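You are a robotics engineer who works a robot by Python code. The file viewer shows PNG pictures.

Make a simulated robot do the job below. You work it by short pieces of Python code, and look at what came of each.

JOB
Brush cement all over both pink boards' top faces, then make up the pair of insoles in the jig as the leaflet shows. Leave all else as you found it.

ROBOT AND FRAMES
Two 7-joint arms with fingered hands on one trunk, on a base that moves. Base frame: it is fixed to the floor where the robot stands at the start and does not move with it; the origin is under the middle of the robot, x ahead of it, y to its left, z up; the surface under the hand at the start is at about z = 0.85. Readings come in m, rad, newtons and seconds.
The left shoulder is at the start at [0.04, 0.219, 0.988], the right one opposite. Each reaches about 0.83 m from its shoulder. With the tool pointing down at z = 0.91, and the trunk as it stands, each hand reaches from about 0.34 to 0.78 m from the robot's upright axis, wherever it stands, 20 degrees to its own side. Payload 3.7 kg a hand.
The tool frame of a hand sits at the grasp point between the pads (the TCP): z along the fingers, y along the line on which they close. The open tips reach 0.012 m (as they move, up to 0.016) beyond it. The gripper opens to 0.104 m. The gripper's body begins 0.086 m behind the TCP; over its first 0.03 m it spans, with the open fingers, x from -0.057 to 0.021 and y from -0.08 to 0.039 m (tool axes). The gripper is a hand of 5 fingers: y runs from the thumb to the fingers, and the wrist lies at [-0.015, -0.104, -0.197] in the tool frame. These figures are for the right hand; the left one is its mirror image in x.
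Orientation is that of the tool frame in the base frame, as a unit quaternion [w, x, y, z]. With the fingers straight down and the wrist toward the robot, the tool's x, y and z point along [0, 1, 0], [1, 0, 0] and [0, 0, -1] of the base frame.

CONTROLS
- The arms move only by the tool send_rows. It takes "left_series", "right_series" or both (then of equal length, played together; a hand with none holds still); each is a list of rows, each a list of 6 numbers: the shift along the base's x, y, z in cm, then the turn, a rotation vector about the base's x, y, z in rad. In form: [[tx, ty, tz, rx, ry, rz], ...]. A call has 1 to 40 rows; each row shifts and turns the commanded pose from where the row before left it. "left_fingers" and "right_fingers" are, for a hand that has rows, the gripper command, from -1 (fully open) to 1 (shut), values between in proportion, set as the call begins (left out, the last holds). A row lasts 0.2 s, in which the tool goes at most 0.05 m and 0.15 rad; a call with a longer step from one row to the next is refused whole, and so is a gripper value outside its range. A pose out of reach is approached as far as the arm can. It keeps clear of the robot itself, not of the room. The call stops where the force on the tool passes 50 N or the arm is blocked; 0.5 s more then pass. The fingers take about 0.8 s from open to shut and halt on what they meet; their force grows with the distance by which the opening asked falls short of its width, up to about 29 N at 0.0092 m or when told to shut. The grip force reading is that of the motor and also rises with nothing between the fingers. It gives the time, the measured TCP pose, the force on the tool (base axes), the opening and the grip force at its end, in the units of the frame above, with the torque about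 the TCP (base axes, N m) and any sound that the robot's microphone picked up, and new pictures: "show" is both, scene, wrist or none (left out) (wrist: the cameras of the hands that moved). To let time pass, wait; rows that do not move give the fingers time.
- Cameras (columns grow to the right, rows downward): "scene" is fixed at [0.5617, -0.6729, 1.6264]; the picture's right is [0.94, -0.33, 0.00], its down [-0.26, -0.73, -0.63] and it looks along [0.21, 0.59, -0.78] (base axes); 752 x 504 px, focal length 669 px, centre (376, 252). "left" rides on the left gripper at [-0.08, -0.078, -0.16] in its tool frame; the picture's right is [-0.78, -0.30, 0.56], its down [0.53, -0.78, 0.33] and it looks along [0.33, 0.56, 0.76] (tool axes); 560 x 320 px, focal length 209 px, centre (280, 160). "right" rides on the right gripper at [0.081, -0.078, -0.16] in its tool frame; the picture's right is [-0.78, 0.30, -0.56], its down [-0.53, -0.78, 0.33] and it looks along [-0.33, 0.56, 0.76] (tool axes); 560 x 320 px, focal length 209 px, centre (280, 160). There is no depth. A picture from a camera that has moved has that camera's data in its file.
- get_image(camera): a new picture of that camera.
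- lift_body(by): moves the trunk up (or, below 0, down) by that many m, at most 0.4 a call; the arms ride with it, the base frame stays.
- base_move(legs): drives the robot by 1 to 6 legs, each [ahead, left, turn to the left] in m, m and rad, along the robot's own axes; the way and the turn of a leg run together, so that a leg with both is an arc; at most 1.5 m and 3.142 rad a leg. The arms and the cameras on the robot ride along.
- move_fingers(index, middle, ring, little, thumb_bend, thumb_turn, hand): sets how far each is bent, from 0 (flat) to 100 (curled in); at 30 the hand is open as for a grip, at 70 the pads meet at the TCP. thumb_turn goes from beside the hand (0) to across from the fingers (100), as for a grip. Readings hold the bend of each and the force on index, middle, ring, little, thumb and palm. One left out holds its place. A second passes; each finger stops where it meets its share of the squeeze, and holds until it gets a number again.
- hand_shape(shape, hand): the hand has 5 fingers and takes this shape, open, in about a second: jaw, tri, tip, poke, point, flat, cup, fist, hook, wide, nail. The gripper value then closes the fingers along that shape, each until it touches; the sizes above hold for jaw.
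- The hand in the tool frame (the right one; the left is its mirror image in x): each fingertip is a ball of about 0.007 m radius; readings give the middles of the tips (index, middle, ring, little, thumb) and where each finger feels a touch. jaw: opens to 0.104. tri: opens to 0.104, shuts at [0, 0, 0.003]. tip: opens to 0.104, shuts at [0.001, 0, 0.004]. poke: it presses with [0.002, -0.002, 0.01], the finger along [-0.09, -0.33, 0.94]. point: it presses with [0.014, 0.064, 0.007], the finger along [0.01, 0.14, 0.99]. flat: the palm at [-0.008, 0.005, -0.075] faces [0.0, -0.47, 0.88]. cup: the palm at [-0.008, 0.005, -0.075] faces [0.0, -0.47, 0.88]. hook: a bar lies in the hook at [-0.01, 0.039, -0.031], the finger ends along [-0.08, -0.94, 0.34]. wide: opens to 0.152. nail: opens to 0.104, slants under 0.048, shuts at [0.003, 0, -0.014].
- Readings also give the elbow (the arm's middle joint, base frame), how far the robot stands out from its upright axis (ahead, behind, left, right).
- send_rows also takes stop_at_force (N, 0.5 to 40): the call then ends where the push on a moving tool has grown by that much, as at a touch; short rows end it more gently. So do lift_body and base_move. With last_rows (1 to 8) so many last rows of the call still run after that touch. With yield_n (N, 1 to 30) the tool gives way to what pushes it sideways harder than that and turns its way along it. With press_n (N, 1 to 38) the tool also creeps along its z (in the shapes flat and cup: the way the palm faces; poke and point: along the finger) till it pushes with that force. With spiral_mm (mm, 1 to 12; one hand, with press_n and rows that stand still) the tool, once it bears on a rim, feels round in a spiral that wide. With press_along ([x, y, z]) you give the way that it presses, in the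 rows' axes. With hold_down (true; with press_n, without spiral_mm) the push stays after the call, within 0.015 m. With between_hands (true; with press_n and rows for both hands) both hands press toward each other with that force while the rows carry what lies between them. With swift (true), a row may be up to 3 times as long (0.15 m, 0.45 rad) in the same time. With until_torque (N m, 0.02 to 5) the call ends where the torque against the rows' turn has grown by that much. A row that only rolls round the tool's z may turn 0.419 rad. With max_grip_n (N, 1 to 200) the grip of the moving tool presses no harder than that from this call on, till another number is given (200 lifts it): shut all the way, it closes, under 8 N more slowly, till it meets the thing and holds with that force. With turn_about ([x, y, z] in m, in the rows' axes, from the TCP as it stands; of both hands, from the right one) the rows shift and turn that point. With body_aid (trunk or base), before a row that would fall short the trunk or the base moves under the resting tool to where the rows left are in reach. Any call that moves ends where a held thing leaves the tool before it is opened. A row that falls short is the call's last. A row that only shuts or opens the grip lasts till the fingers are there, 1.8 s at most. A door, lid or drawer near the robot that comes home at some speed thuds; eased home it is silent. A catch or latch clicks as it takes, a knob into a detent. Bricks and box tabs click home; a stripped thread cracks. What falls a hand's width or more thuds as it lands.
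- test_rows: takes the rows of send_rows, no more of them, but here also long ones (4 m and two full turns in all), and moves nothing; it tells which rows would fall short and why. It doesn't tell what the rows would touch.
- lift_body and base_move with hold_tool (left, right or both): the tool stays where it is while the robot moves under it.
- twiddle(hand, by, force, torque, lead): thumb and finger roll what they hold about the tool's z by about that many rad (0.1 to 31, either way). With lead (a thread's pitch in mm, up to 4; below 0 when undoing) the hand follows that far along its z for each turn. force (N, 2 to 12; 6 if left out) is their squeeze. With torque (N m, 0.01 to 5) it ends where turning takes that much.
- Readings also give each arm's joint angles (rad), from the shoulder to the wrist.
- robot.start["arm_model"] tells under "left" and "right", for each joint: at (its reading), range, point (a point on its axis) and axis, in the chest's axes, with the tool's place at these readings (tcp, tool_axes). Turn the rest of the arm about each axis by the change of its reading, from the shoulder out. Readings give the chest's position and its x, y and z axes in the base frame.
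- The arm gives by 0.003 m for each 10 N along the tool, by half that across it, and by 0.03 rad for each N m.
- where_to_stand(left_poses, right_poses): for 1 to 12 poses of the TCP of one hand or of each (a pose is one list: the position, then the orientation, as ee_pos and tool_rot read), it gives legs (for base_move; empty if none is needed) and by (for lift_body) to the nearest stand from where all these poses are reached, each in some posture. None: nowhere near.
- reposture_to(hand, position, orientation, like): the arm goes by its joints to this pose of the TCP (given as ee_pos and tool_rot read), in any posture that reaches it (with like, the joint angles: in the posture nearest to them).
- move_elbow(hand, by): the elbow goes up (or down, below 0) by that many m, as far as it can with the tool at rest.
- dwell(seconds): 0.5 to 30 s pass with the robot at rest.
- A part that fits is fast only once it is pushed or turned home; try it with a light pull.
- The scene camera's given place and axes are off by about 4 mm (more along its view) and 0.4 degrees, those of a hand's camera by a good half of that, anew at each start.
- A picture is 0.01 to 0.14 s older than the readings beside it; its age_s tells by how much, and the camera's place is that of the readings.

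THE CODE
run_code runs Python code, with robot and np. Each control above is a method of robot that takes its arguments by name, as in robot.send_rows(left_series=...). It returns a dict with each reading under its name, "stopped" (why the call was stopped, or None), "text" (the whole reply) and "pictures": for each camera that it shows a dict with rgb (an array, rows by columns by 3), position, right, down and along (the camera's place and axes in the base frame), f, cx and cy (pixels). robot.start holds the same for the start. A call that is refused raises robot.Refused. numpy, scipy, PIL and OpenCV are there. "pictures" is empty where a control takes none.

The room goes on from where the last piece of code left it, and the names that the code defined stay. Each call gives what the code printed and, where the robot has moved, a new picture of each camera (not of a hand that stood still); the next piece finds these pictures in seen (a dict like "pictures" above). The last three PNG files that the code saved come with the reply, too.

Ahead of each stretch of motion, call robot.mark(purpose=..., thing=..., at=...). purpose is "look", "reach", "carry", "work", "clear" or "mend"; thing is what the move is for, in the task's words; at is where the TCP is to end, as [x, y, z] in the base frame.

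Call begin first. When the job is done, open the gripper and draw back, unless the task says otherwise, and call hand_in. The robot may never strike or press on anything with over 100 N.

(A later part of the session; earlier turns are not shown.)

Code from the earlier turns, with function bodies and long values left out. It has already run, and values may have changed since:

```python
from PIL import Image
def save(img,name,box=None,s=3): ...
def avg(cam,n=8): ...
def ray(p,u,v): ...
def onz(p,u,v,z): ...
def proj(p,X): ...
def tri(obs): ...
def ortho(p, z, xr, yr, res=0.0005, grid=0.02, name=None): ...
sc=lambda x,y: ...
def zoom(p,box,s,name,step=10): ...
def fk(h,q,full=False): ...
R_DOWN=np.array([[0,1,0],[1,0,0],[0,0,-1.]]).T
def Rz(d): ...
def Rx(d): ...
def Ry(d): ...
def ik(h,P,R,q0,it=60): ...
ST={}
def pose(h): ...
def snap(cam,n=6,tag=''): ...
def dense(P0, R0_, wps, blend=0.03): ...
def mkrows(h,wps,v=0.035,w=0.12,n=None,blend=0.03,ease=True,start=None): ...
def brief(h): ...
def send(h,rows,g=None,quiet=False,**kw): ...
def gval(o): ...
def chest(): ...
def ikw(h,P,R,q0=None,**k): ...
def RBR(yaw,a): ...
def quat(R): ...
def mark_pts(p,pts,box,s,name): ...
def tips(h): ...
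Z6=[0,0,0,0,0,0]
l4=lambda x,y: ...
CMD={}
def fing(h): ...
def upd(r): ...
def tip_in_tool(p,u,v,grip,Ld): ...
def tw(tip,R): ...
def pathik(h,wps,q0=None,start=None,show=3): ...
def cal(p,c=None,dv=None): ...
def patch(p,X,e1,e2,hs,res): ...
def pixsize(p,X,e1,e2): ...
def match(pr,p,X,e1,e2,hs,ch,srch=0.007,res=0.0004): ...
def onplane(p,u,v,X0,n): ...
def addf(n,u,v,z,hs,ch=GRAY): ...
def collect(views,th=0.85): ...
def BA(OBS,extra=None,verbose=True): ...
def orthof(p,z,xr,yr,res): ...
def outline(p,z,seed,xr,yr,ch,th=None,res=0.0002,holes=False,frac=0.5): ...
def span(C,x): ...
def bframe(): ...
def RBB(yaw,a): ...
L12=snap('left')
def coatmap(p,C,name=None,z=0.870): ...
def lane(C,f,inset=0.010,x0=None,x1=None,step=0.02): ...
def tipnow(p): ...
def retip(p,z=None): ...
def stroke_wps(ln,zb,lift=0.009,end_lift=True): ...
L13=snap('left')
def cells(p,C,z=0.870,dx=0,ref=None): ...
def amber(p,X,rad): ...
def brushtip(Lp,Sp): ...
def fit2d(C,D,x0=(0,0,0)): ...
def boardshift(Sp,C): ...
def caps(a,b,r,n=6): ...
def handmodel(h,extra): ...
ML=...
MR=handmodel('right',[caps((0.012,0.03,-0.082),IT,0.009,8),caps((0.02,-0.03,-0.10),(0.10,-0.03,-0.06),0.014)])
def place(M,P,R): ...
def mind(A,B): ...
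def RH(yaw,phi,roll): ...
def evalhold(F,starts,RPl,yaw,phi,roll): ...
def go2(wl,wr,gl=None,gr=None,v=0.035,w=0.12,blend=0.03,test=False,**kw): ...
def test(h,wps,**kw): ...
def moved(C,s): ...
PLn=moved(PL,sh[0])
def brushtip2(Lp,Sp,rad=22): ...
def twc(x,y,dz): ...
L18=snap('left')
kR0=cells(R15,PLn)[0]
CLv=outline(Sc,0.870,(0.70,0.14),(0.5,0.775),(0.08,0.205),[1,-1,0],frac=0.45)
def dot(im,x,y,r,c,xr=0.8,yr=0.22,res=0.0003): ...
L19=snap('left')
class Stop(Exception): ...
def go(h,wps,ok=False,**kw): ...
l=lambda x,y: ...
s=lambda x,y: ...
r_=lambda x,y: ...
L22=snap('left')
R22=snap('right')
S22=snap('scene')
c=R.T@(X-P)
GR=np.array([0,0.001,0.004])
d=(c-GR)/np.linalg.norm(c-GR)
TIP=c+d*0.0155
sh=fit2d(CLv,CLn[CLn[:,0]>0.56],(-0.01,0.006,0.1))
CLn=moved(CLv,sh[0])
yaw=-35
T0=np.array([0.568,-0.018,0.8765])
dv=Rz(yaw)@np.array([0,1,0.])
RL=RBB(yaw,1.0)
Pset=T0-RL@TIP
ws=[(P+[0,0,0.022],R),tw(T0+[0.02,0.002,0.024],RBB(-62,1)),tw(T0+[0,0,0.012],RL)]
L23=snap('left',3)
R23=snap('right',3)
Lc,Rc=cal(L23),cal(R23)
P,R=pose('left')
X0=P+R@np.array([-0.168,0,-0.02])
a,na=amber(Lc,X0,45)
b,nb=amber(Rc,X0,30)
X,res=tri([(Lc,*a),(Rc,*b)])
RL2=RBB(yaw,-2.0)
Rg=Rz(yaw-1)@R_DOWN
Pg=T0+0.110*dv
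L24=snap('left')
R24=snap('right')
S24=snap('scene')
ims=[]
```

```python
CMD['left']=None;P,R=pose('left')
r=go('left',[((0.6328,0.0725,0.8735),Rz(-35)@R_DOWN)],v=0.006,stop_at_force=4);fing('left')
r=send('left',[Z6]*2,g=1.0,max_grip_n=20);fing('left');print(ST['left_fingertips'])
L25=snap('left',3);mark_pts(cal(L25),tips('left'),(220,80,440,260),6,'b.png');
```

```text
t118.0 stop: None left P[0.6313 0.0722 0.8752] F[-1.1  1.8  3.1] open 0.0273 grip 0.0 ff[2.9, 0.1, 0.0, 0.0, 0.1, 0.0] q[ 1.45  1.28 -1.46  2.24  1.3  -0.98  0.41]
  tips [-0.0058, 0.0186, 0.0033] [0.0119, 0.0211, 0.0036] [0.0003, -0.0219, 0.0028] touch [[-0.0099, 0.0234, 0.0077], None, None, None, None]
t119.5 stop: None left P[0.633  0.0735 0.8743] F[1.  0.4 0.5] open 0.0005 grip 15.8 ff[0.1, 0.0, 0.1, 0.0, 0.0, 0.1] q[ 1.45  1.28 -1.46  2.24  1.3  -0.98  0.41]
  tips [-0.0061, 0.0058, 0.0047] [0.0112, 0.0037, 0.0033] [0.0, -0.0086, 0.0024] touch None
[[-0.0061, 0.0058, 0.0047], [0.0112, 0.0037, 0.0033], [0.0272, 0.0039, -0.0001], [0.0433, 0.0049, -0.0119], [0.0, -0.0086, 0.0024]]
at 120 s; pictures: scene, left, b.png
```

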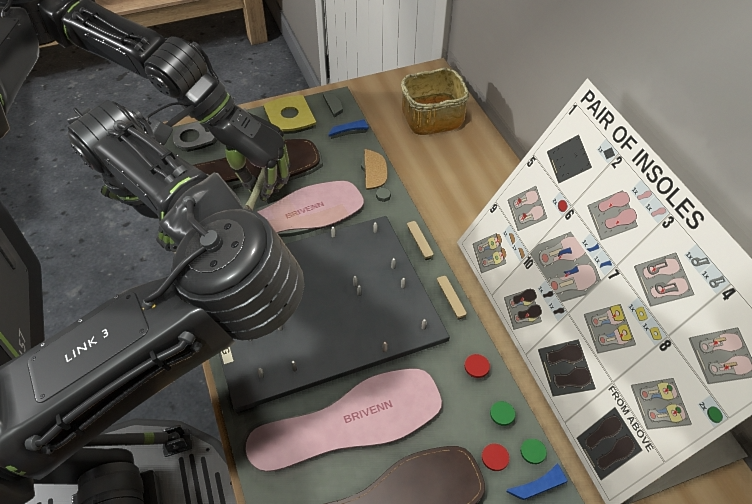

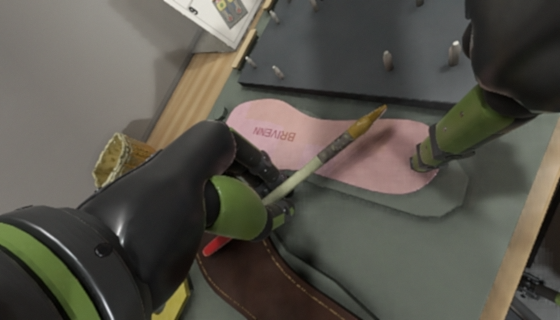

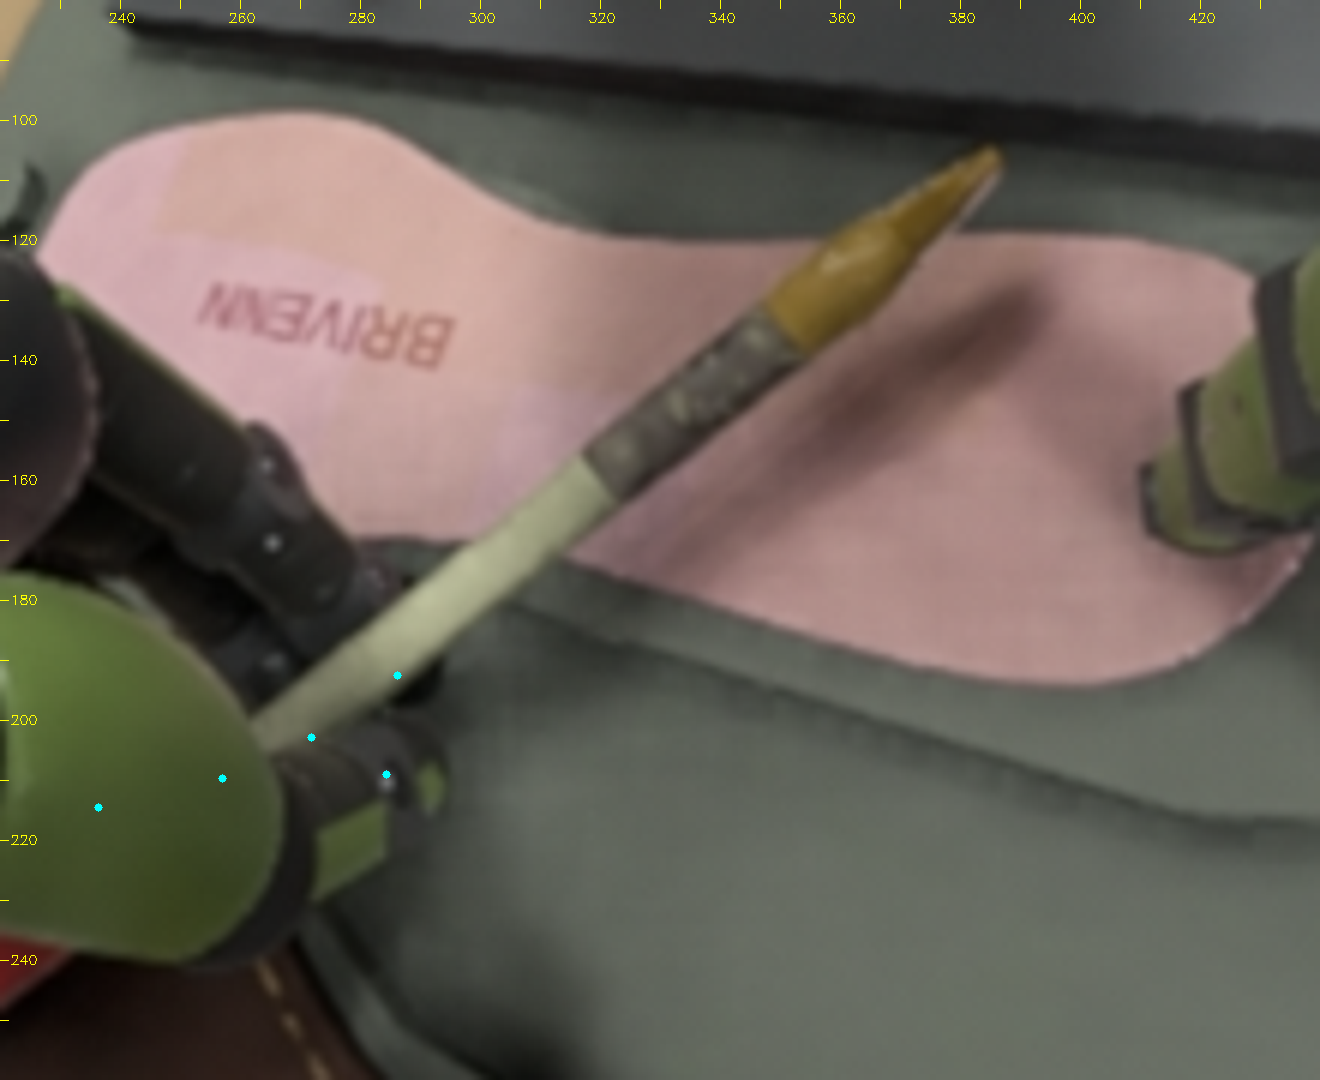

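```python
CMD['left']=None;P,R=pose('left')
robot.mark(purpose='mend',thing='brush',at=[0.633,0.0735,0.884])
go('left',[(P+[0,0,0.0095],R)],v=0.004)
La=snap('left',2)
send('left',[Z6]*3,g=gval(0.0115));fing('left')
L26=snap('left');R26=snap('right');S26=snap('scene')
Image.fromarray(np.hstack([mark_pts(cal(p),tips('left'),(230,80,410,240),4.5,None) for p in (La,L26)])).save('a.png')
zoom(R26,(280,0,400,140),7,'b.png');zoom(S26,(230,140,320,220),10,'c.png');
```

```text
t120.7 stop: None left P[0.632  0.0717 0.8839] F[ 0.2 -0.1 -0.4] open 0.0000 grip 19.9 ff[4.8, 0.1, 0.9, 1.2, 15.4, 0.1] q[ 1.46  1.28 -1.44  2.24  1.32 -1.01  0.41]
t122.2 stop: None left P[0.632  0.0715 0.884 ] F[-0.1 -0.1  0.5] open 0.0111 grip 0.1 ff[0.1, 0.1, 0.0, 0.0, 0.1, 0.0] q[ 1.46  1.28 -1.44  2.24  1.32 -1.01  0.41]
  tips [-0.0052, 0.0133, 0.0045] [0.0107, 0.0127, 0.0037] [0.0003, -0.0138, 0.0024] touch None
at 122 s; pictures: scene, left, a.png, b.png, c.png
```

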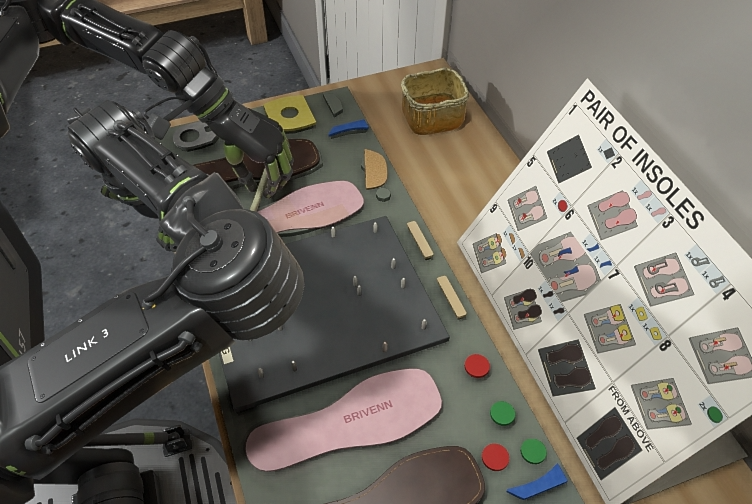

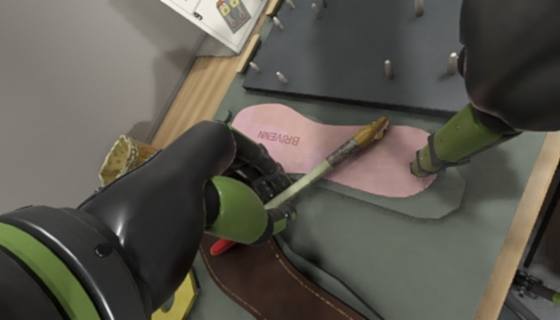

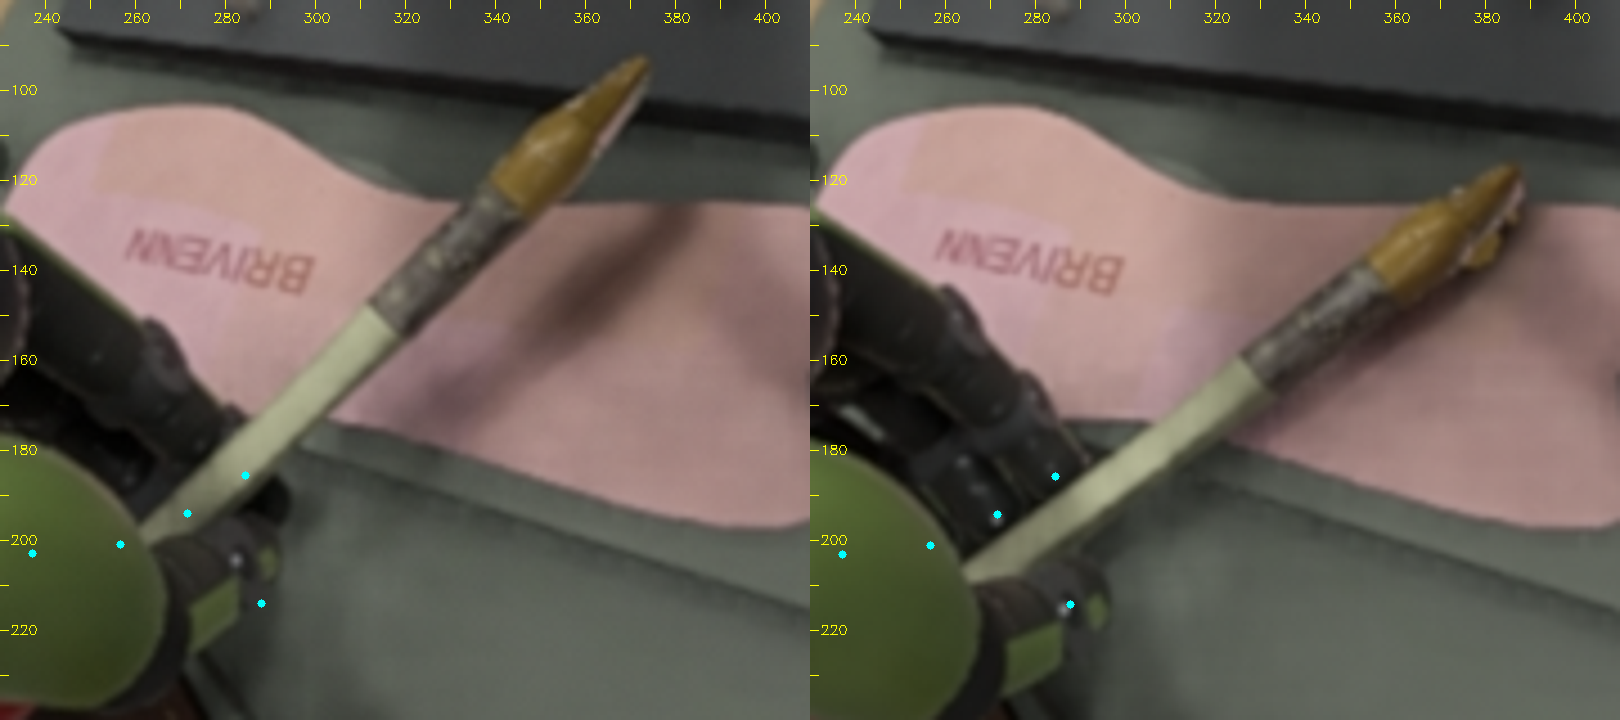

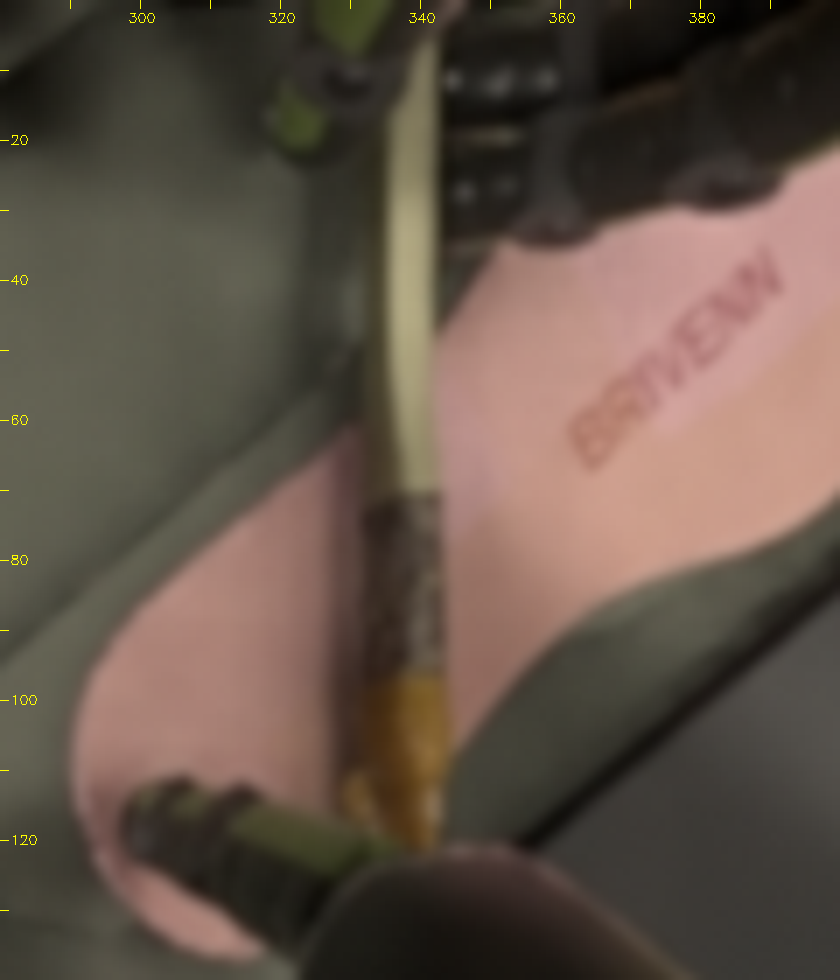

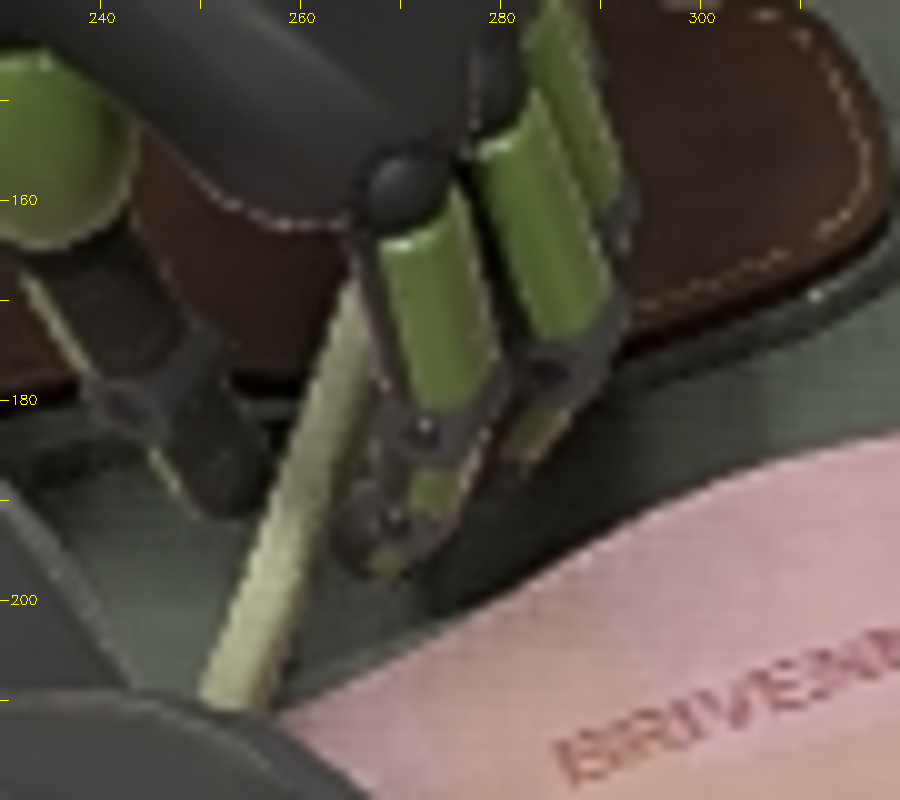

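```python
def line3(obs,P,R):
    A=[];b=[]
    out=[]
    for xt in(-0.05,0.0,0.03):
        A=[];b=[]
        for p,u1,v1,u2,v2 in obs:
            o,d1=ray(p,u1,v1);_,d2=ray(p,u2,v2);n=np.cross(d1,d2);n/=np.linalg.norm(n);A.append(n);b.append(n@o)
        A.append(R[:,0]*100);b.append(100*(R[:,0]@P+xt));X=np.linalg.lstsq(np.array(A),np.array(b),rcond=None)[0];out.append(np.r_[R.T@(X-P),X[2],(np.array(A)@X-b)[:-1]])
    return np.array(out)
P,R=pose('left')
print(line3([(cal(L26),230+(990-810)/4.5,80+562/4.5,230+(1258-810)/4.5,80+378/4.5),(cal(R26),280+405/7,200/7,280+402/7,500/7),(cal(S26),230+325/10,140+400/10,230+237/10,140+690/10)],P,R))
```

```text
[[-0.05    0.0075  0.0054  0.8787  0.0007 -0.0006 -0.0002]
 [-0.      0.0009  0.0002  0.8838  0.0017 -0.0015 -0.0004]
 [ 0.03   -0.0031 -0.0029  0.8868  0.0024 -0.0021 -0.0006]]
at 122 s; pictures: none, as the robot has not moved
```

```python
print(line3([(cal(L26),230+(990-810)/4.5,80+562/4.5,230+(1258-810)/4.5,80+378/4.5),(cal(S26),230+325/10,140+400/10,230+237/10,140+690/10)],P,R))
CMD['left']=None
go('left',[(P+[0,0,0.002],R)],v=0.002,ease=False)
send('left',[Z6]*3,g=1.0,max_grip_n=7);fing('left');print(ST['left_fingertips'])
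L27=snap('left',3);mark_pts(cal(L27),tips('left'),(230,80,410,240),6,'a.png');
```

```text
[[-0.05    0.0077  0.0044  0.8798 -0.     -0.    ]
 [-0.      0.0014 -0.0025  0.8865 -0.     -0.    ]
 [ 0.03   -0.0024 -0.0066  0.8906 -0.     -0.    ]]
t122.7 stop: None left P[0.6325 0.071  0.8845] F[-0.3 -0.5  0.3] open 0.0111 grip 0.0 ff[0.1, 0.0, 0.0, 0.0, 0.0, 0.0] q[ 1.47  1.28 -1.44  2.25  1.33 -1.01  0.41]
t123.9 stop: None left P[0.6325 0.0709 0.8847] F[0.2 0.  0.3] open 0.0042 grip 7.5 ff[4.1, 1.4, 1.6, 0.0, 6.9, 0.0] q[ 1.47  1.28 -1.44  2.25  1.33 -1.01  0.41]
  tips [-0.0058, 0.0113, 0.0052] [0.0109, 0.0086, 0.0037] [-0.0005, -0.0102, 0.0033] touch [[-0.0062, 0.0058, 0.0052], [0.01, 0.0029, 0.0041], [0.0274, -0.0001, 0.0016], None, [0.0014, -0.0052, 0.0035]]
[[-0.0058, 0.0113, 0.0052], [0.0109, 0.0086, 0.0037], [0.0269, 0.0058, 0.001], [0.0424, 0.0065, -0.0123], [-0.0005, -0.0102, 0.0033]]
at 124 s; pictures: scene, left, a.png
```

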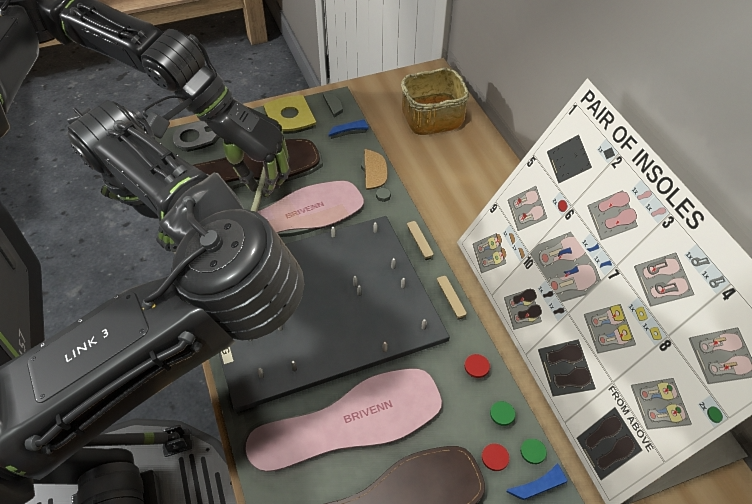

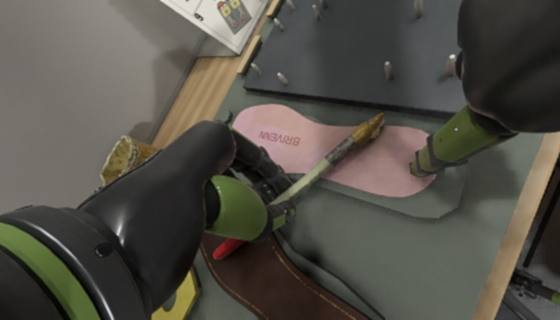

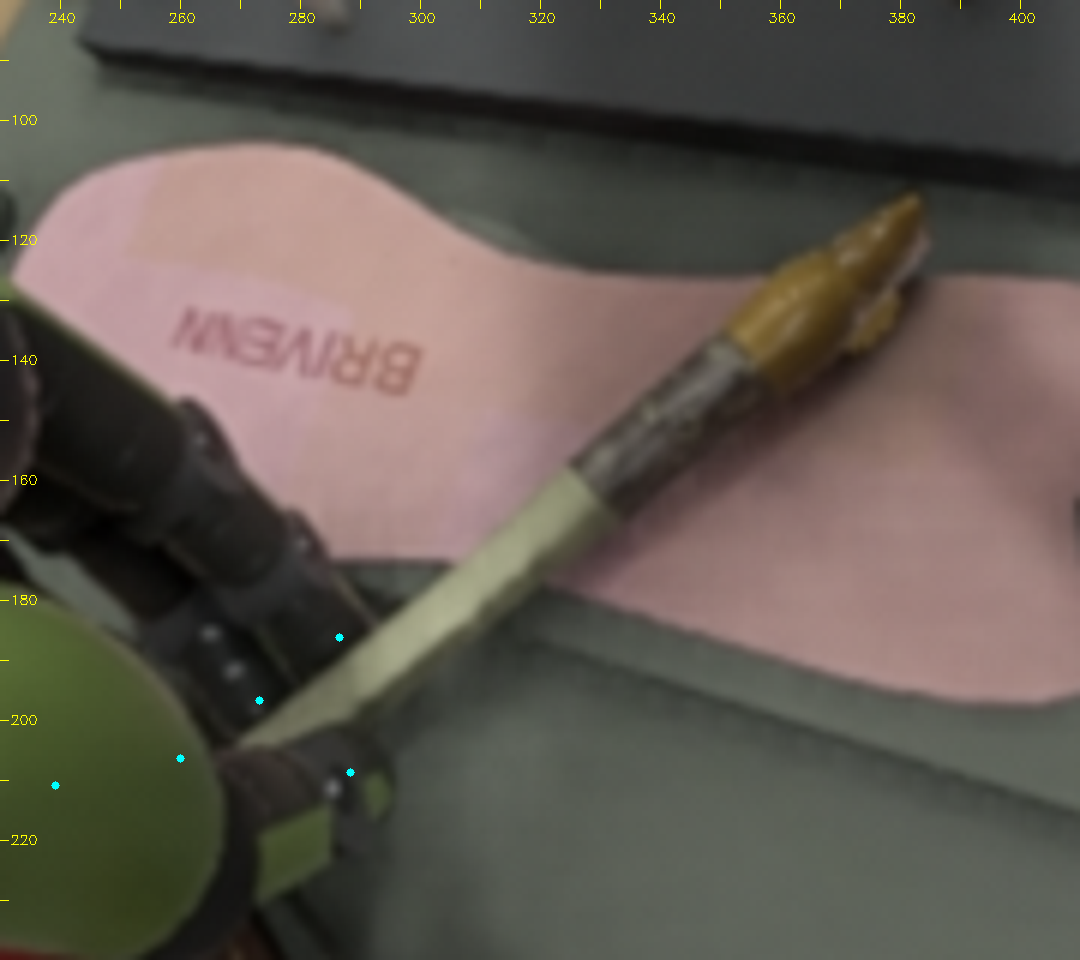

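```python
def btip(Lp,Op,X0t=None,rad=26):
    Lc,Oc=cal(Lp),cal(Op); P,R=Lp['tcp'],Lp['R']
    X0=P+R@((TIP*0.87) if X0t is None else np.array(X0t));a,na=amber(Lc,X0,36);b,nb=amber(Oc,X0,rad if Op['cam']!='scene' else 13);X,res=tri([(Lc,*a),(Oc,*b)]);c=R.T@(X-P)
    d=(c-GR)/np.linalg.norm(c-GR); return c+d*0.0155,float(np.abs(res).max())
GR=np.array([0.001,0.0,0.004]);TIP=np.array([-0.107,0.019,0.005])
RP=RBB(-103,48)
robot.mark(purpose='work',thing='brush cement on the left pink board',at=list(map(float,tw((0.56,0.016,0.87),RP)[0])))
P,R=CMD['left']
ws=[(P+[0,0,0.02],R),tw((0.59,0.012,0.895),RBB(-70,25)),tw((0.567,0.017,0.882),RP)]
B=place(MR,*pose('right'));print([round(mind(place(ML,*w),B),3) for w in ws],mind(place(ML,*tw((0.56,-0.01,0.865),RP)),B))
test('left',ws)
go('left',ws,v=0.02,w=0.10,blend=0.012,g=1.0,max_grip_n=17,pre=1);fing('left')
L28=snap('left');R28=snap('right')
print(btip(L28,R28))
zoom(L28,(240,0,560,260),4,'a.png');zoom(R28,(240,0,460,180),5,'b.png');
```

```text
[np.float64(0.032), np.float64(0.055), np.float64(0.022)] -0.0007558081555435157
every row is in reach
t128.9 stop: None left P[0.6357 0.0025 0.9631] F[-0.3 -0.7 -0.1] open 0.0045 grip 17.0 ff[10.2, 3.2, 2.6, 0.0, 16.1, 0.0] q[ 1.46  1.25 -1.28  2.31  1.68 -0.83 -1.18]
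  tips [-0.0061, 0.0103, 0.0035] [0.0109, 0.0075, 0.0025] [0.0002, -0.0085, 0.0032] touch [[-0.0061, 0.0072, 0.0038], [0.0099, 0.0032, 0.0039], [0.0266, -0.0001, 0.0006], None, [0.0016, -0.0036, 0.003]]
(array([-0.1047,  0.023 ,  0.0053]), 0.6)
at 129 s; pictures: scene, left, a.png, b.png
```

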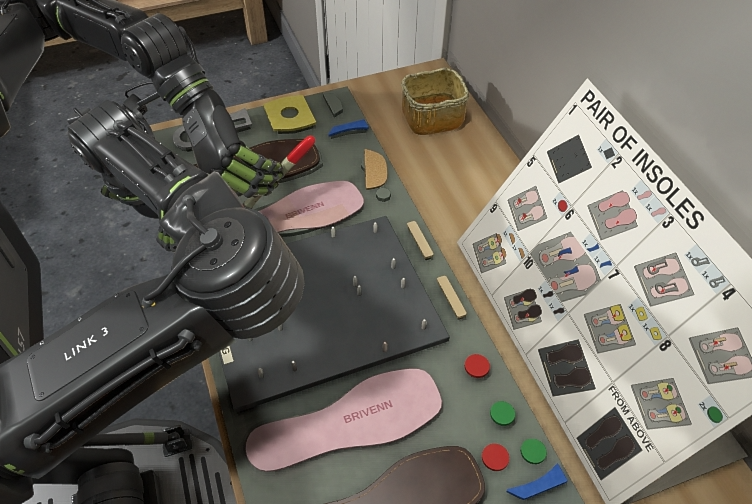

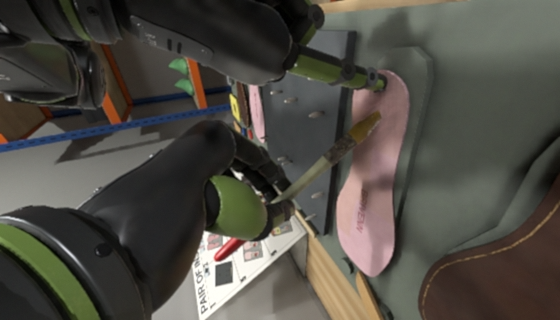

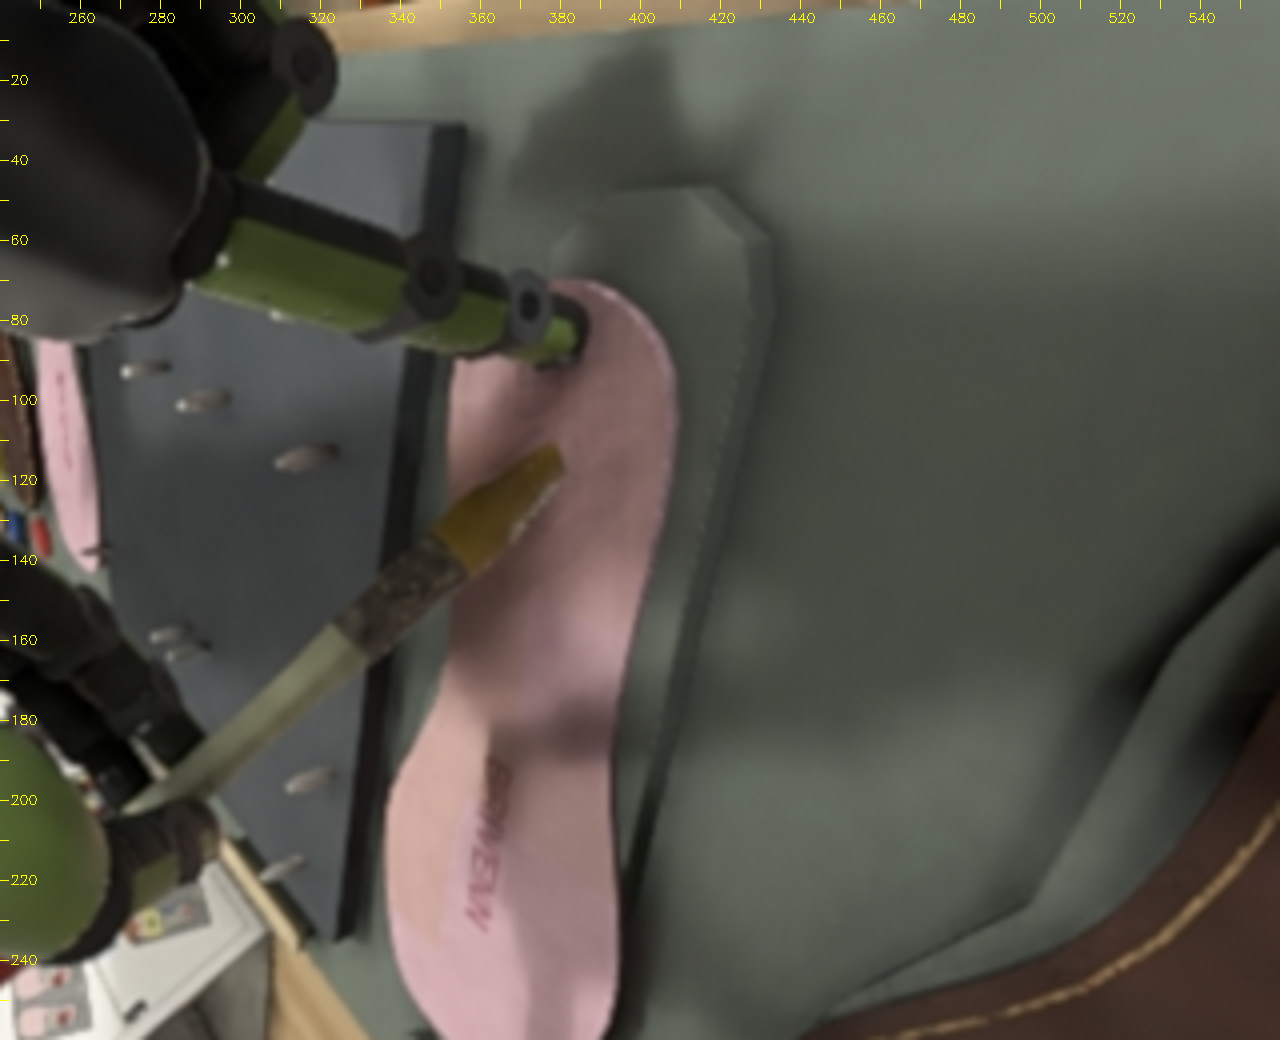

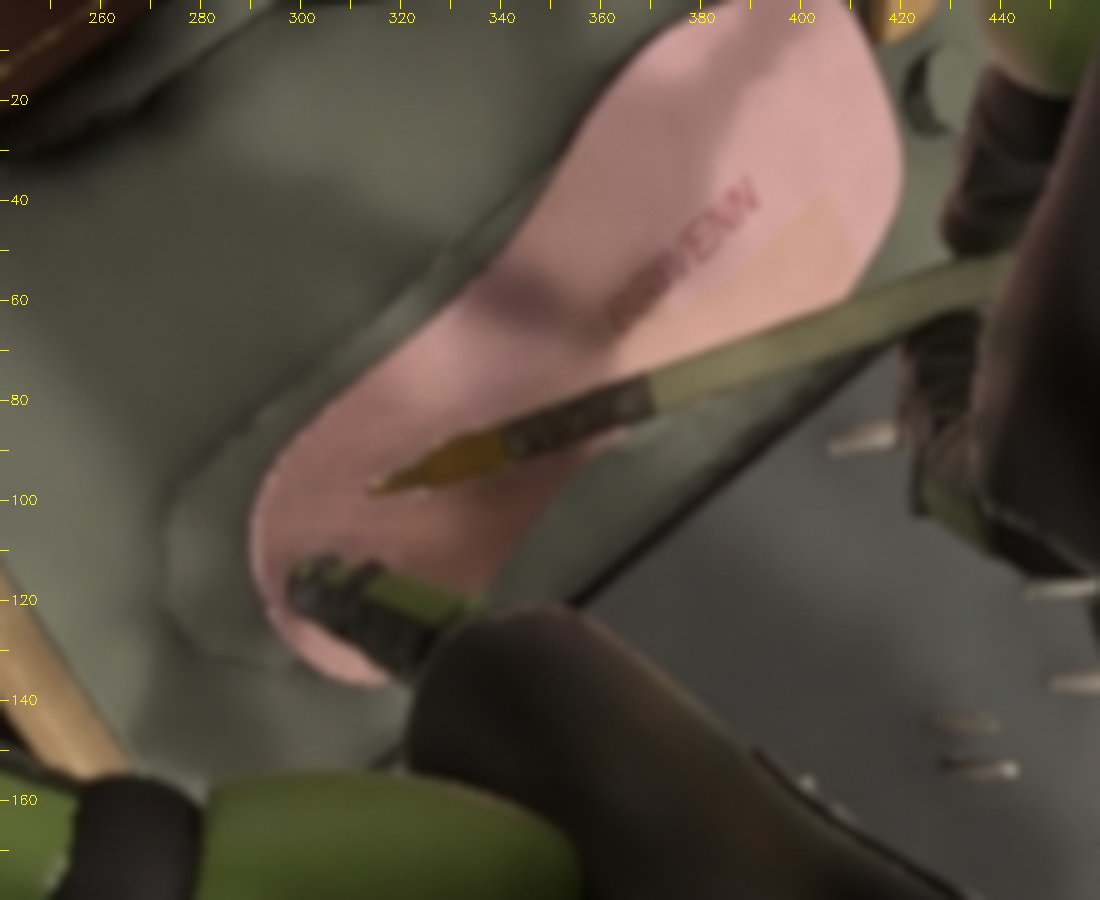

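```python
TIP=np.array([-0.1047,0.023,0.0053])
RP=RBB(-90,43); print(np.degrees(np.arctan2(RP[1,1],RP[0,1])))
PRE=0.004
def tc(x,y,h): return (np.array([x,y,0.870+h])-RP@(TIP+[0,0,0.005]),RP)
B=place(MR,*pose('right'));print(mind(place(ML,*tc(0.56,-0.01,-PRE)),B),mind(place(ML,*tc(0.56,0.02,-PRE)),B),ikw('left',*tc(0.56,0.02,-PRE))[:3])
ln=lane(PLn,0.85,0.011,x0=0.56)
go('left',[tc(*ln[0],0.005)],v=0.01,w=0.08)
r=go('left',[tc(ln[0][0]+0.004,ln[0][1],-PRE)]+[tc(x,y,-PRE) for x,y in ln[1:]],v=0.010,blend=0.003,post=4);fing('left');print(r['left_mean force'])
L29=snap('left');R29=snap('right');S29=snap('scene')
print(btip(L29,S29))
kR=cells(R29,PLn)[0];print(np.c_[kR0,kR].round(3))
Image.fromarray(np.hstack([coatmap(R29,PLn),coatmap(S29,PLn)])).save('a.png')
```

```text
-99.04157317480909
0.009194393248115655 0.02039664640604326 (array([ 1.454 ,  1.2447, -1.2941,  2.356 ,  1.4865, -0.9068, -0.8687]), np.float64(1.4552046282888658e-16), np.float64(0.15723013870586966))
t130.2 stop: None left P[0.6328 0.0173 0.9539] F[-0.3 -0.7 -0.5] open 0.0046 grip 16.9 ff[10.7, 3.2, 2.8, 0.1, 16.8, 0.0] q[ 1.56  1.24 -1.36  2.35  1.52 -0.91 -0.85]
t136.0 stop: None left P[0.8427 0.0339 0.9448] F[-0.1 -0.6  0. ] open 0.0045 grip 17.3 ff[10.2, 3.1, 2.3, 0.0, 15.6, 0.0] q[ 1.51  0.81 -1.35  1.48  1.75 -0.95 -1.44]
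  tips [-0.0051, 0.0103, 0.004] [0.011, 0.0087, 0.0043] [0.0003, -0.0103, 0.0018] touch [[-0.0062, 0.0066, 0.0041], [0.0103, 0.0034, 0.0038], [0.0268, 0.0006, 0.0022], None, [0.0009, -0.0054, 0.0032]]
[0.09, 0.23, 0.14]
(array([-0.1063,  0.0158, -0.0055]), 0.7)
[[0.029 0.03  0.076 0.033]
 [0.025 0.084 0.027 0.085]
 [0.028 0.088 0.027 0.088]
 [0.062 0.083 0.061 0.084]
 [0.029 0.086 0.03  0.088]
 [0.03  0.112 0.069 0.113]
 [0.068 0.166 0.067 0.173]]
at 136 s; pictures: scene, left, a.png
```

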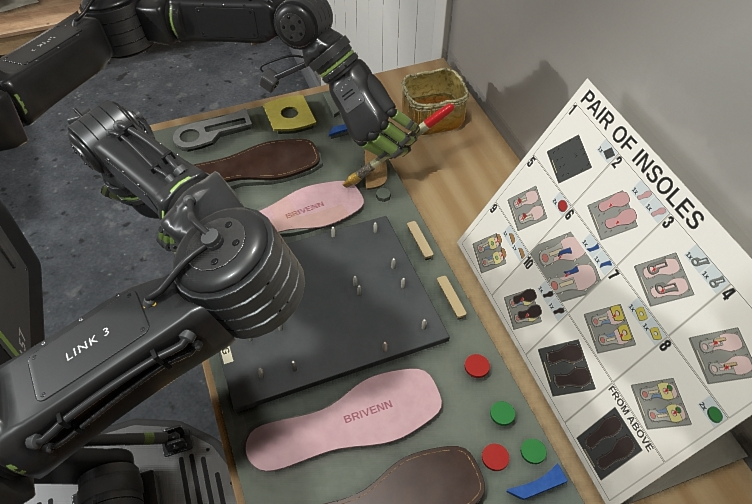

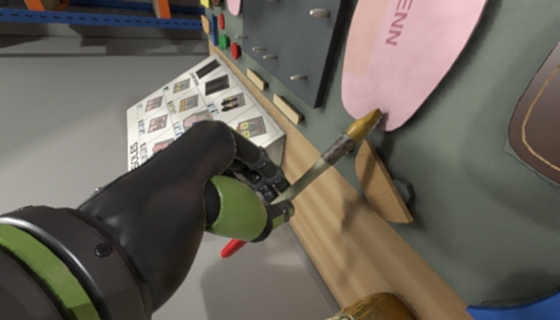

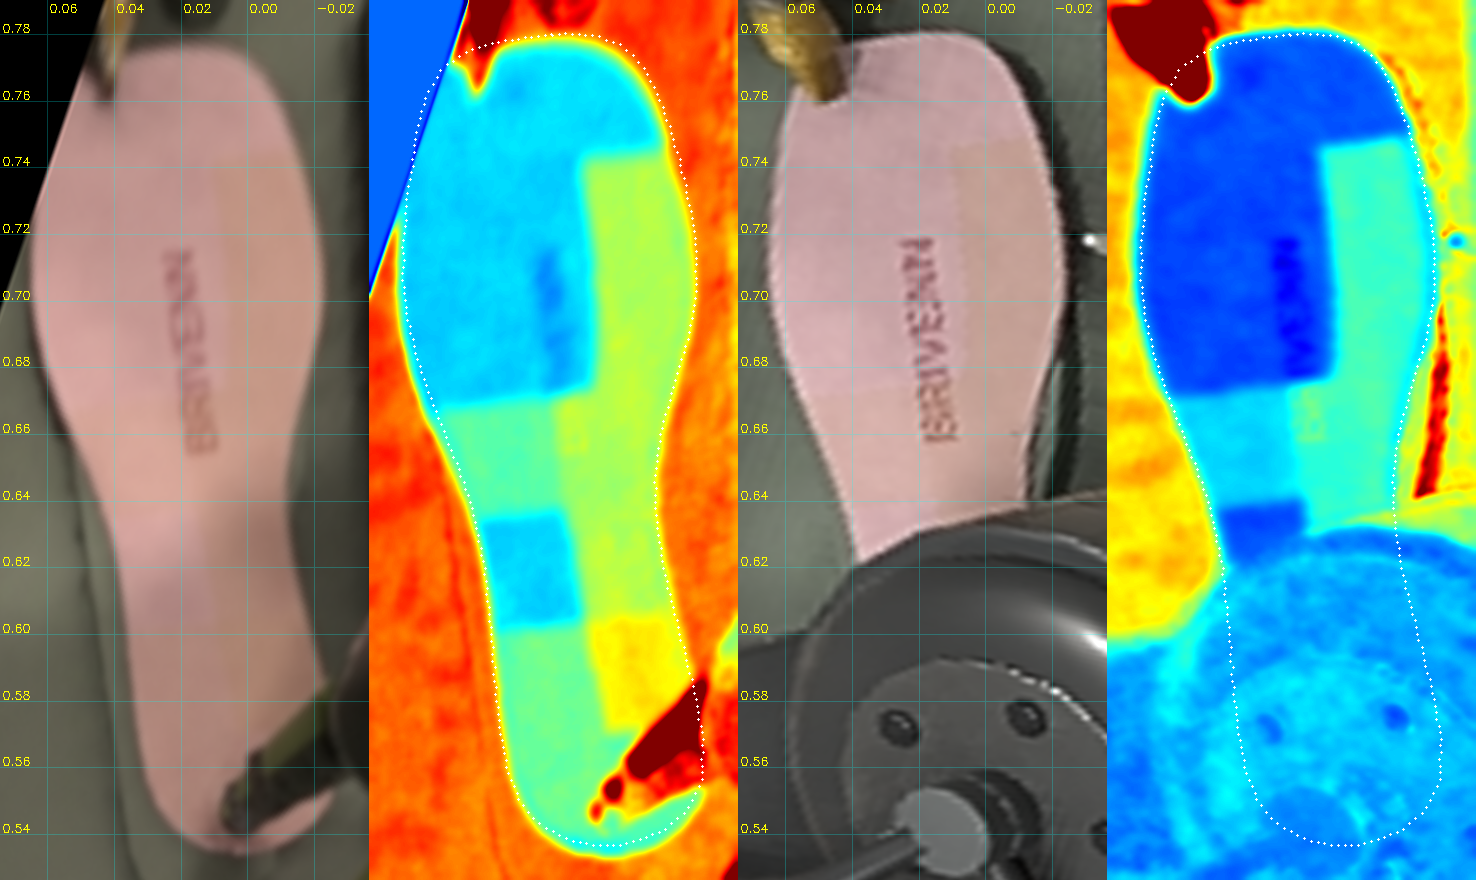

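```python
r=upd(robot.dwell(seconds=2.0));print(r['left_mean force'],r['left_ft_torque'])
Image.fromarray(np.hstack([zoom(p,(330,90,430,170),5,None) for p in (L12,L13,L18)]+[])).save('a.png')
Image.fromarray(np.hstack([zoom(p,(330,90,430,170),5,None) for p in (L19,L24,L29)]+[])).save('b.png')
zoom(S29,(330,150,390,200),16,'c.png');
```

```text
[-0.03, -0.02, -0.05] [-0.03, 0.0, 0.01]
at 138 s; pictures: scene, a.png, b.png, c.png
```

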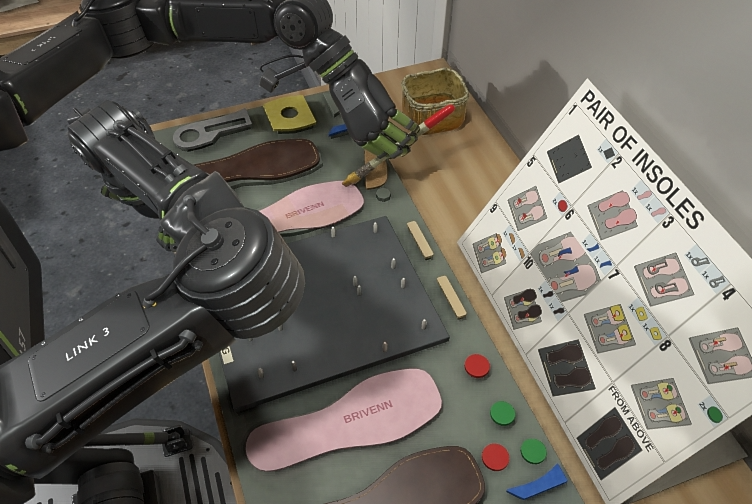

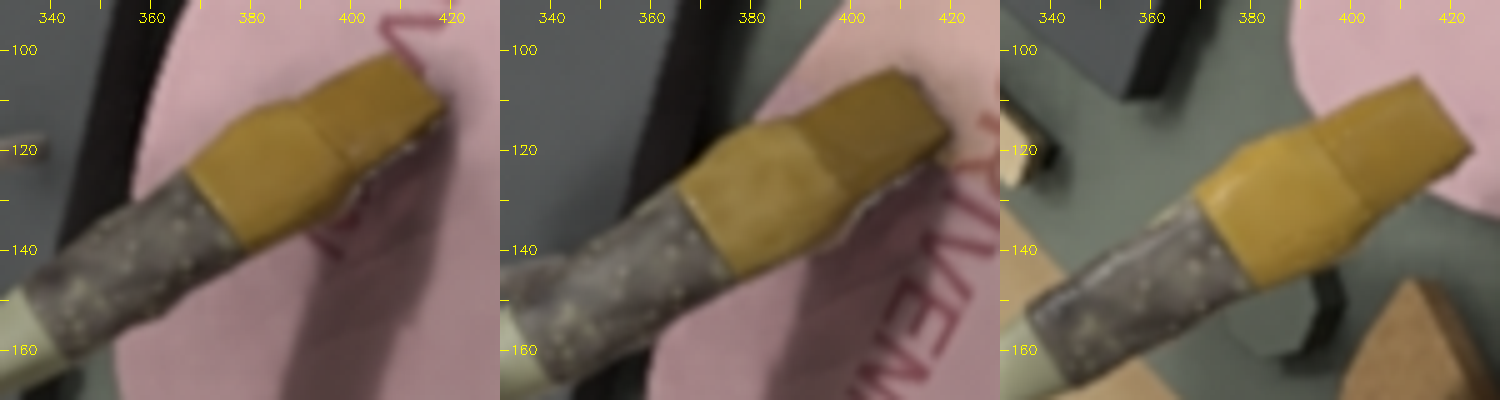

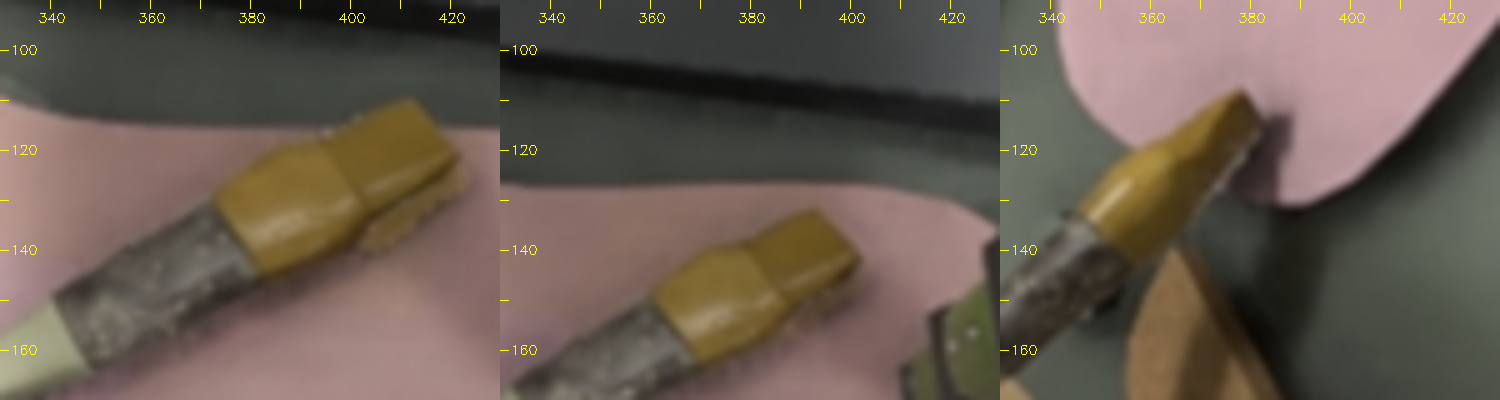

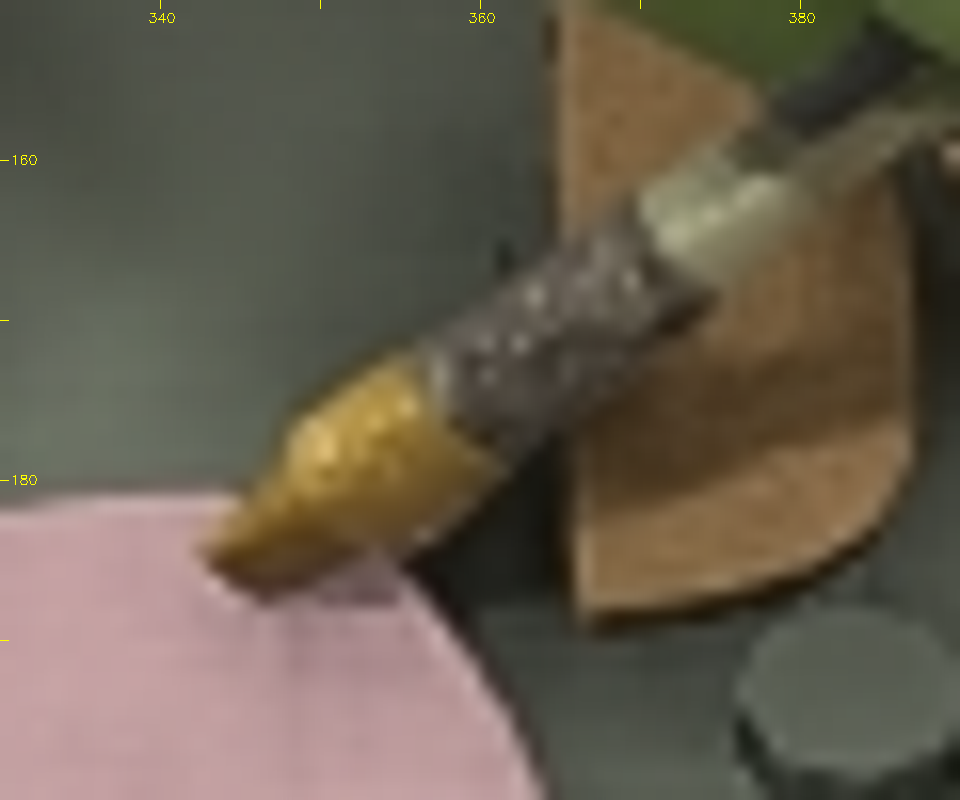

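```python
r=go('left',[tc(0.772,0.028,-0.013),tc(0.773,0.002,-0.013)],v=0.006,blend=0.003,post=8);fing('left');print(r['left_mean force'])
L29=snap('left');R29=snap('right');S29=snap('scene')
print(btip(L29,S29))
kR=cells(R29,PLn)[0];print(np.c_[kR0,kR].round(3))
Image.fromarray(np.hstack([coatmap(R29,PLn),coatmap(S29,PLn)])).save('a.png')
```

```text
t141.5 stop: None left P[0.8447 0.0011 0.9373] F[-0.2 -0.7 -1.2] open 0.0045 grip 17.2 ff[9.4, 4.1, 1.0, 0.0, 14.4, 0.0] q[ 1.5   0.75 -1.37  1.48  1.69 -0.92 -1.36]
  tips [-0.0063, 0.009, 0.0042] [0.0124, 0.0091, 0.0035] [0.0001, -0.0094, 0.0029] touch [[-0.0063, 0.0053, 0.0032], [0.0104, 0.0049, 0.0035], [0.0263, 0.0016, 0.0039], None, [0.0015, -0.0052, 0.0032]]
[0.1, 0.02, 0.08]
(array([-0.1058,  0.0115, -0.0081]), 3.5)
[[0.029 0.03  0.063 0.033]
 [0.025 0.084 0.027 0.084]
 [0.028 0.088 0.026 0.087]
 [0.062 0.083 0.061 0.084]
 [0.029 0.086 0.028 0.087]
 [0.03  0.112 0.069 0.111]
 [0.068 0.166 0.066 0.175]]
at 142 s; pictures: scene, left, a.png
```

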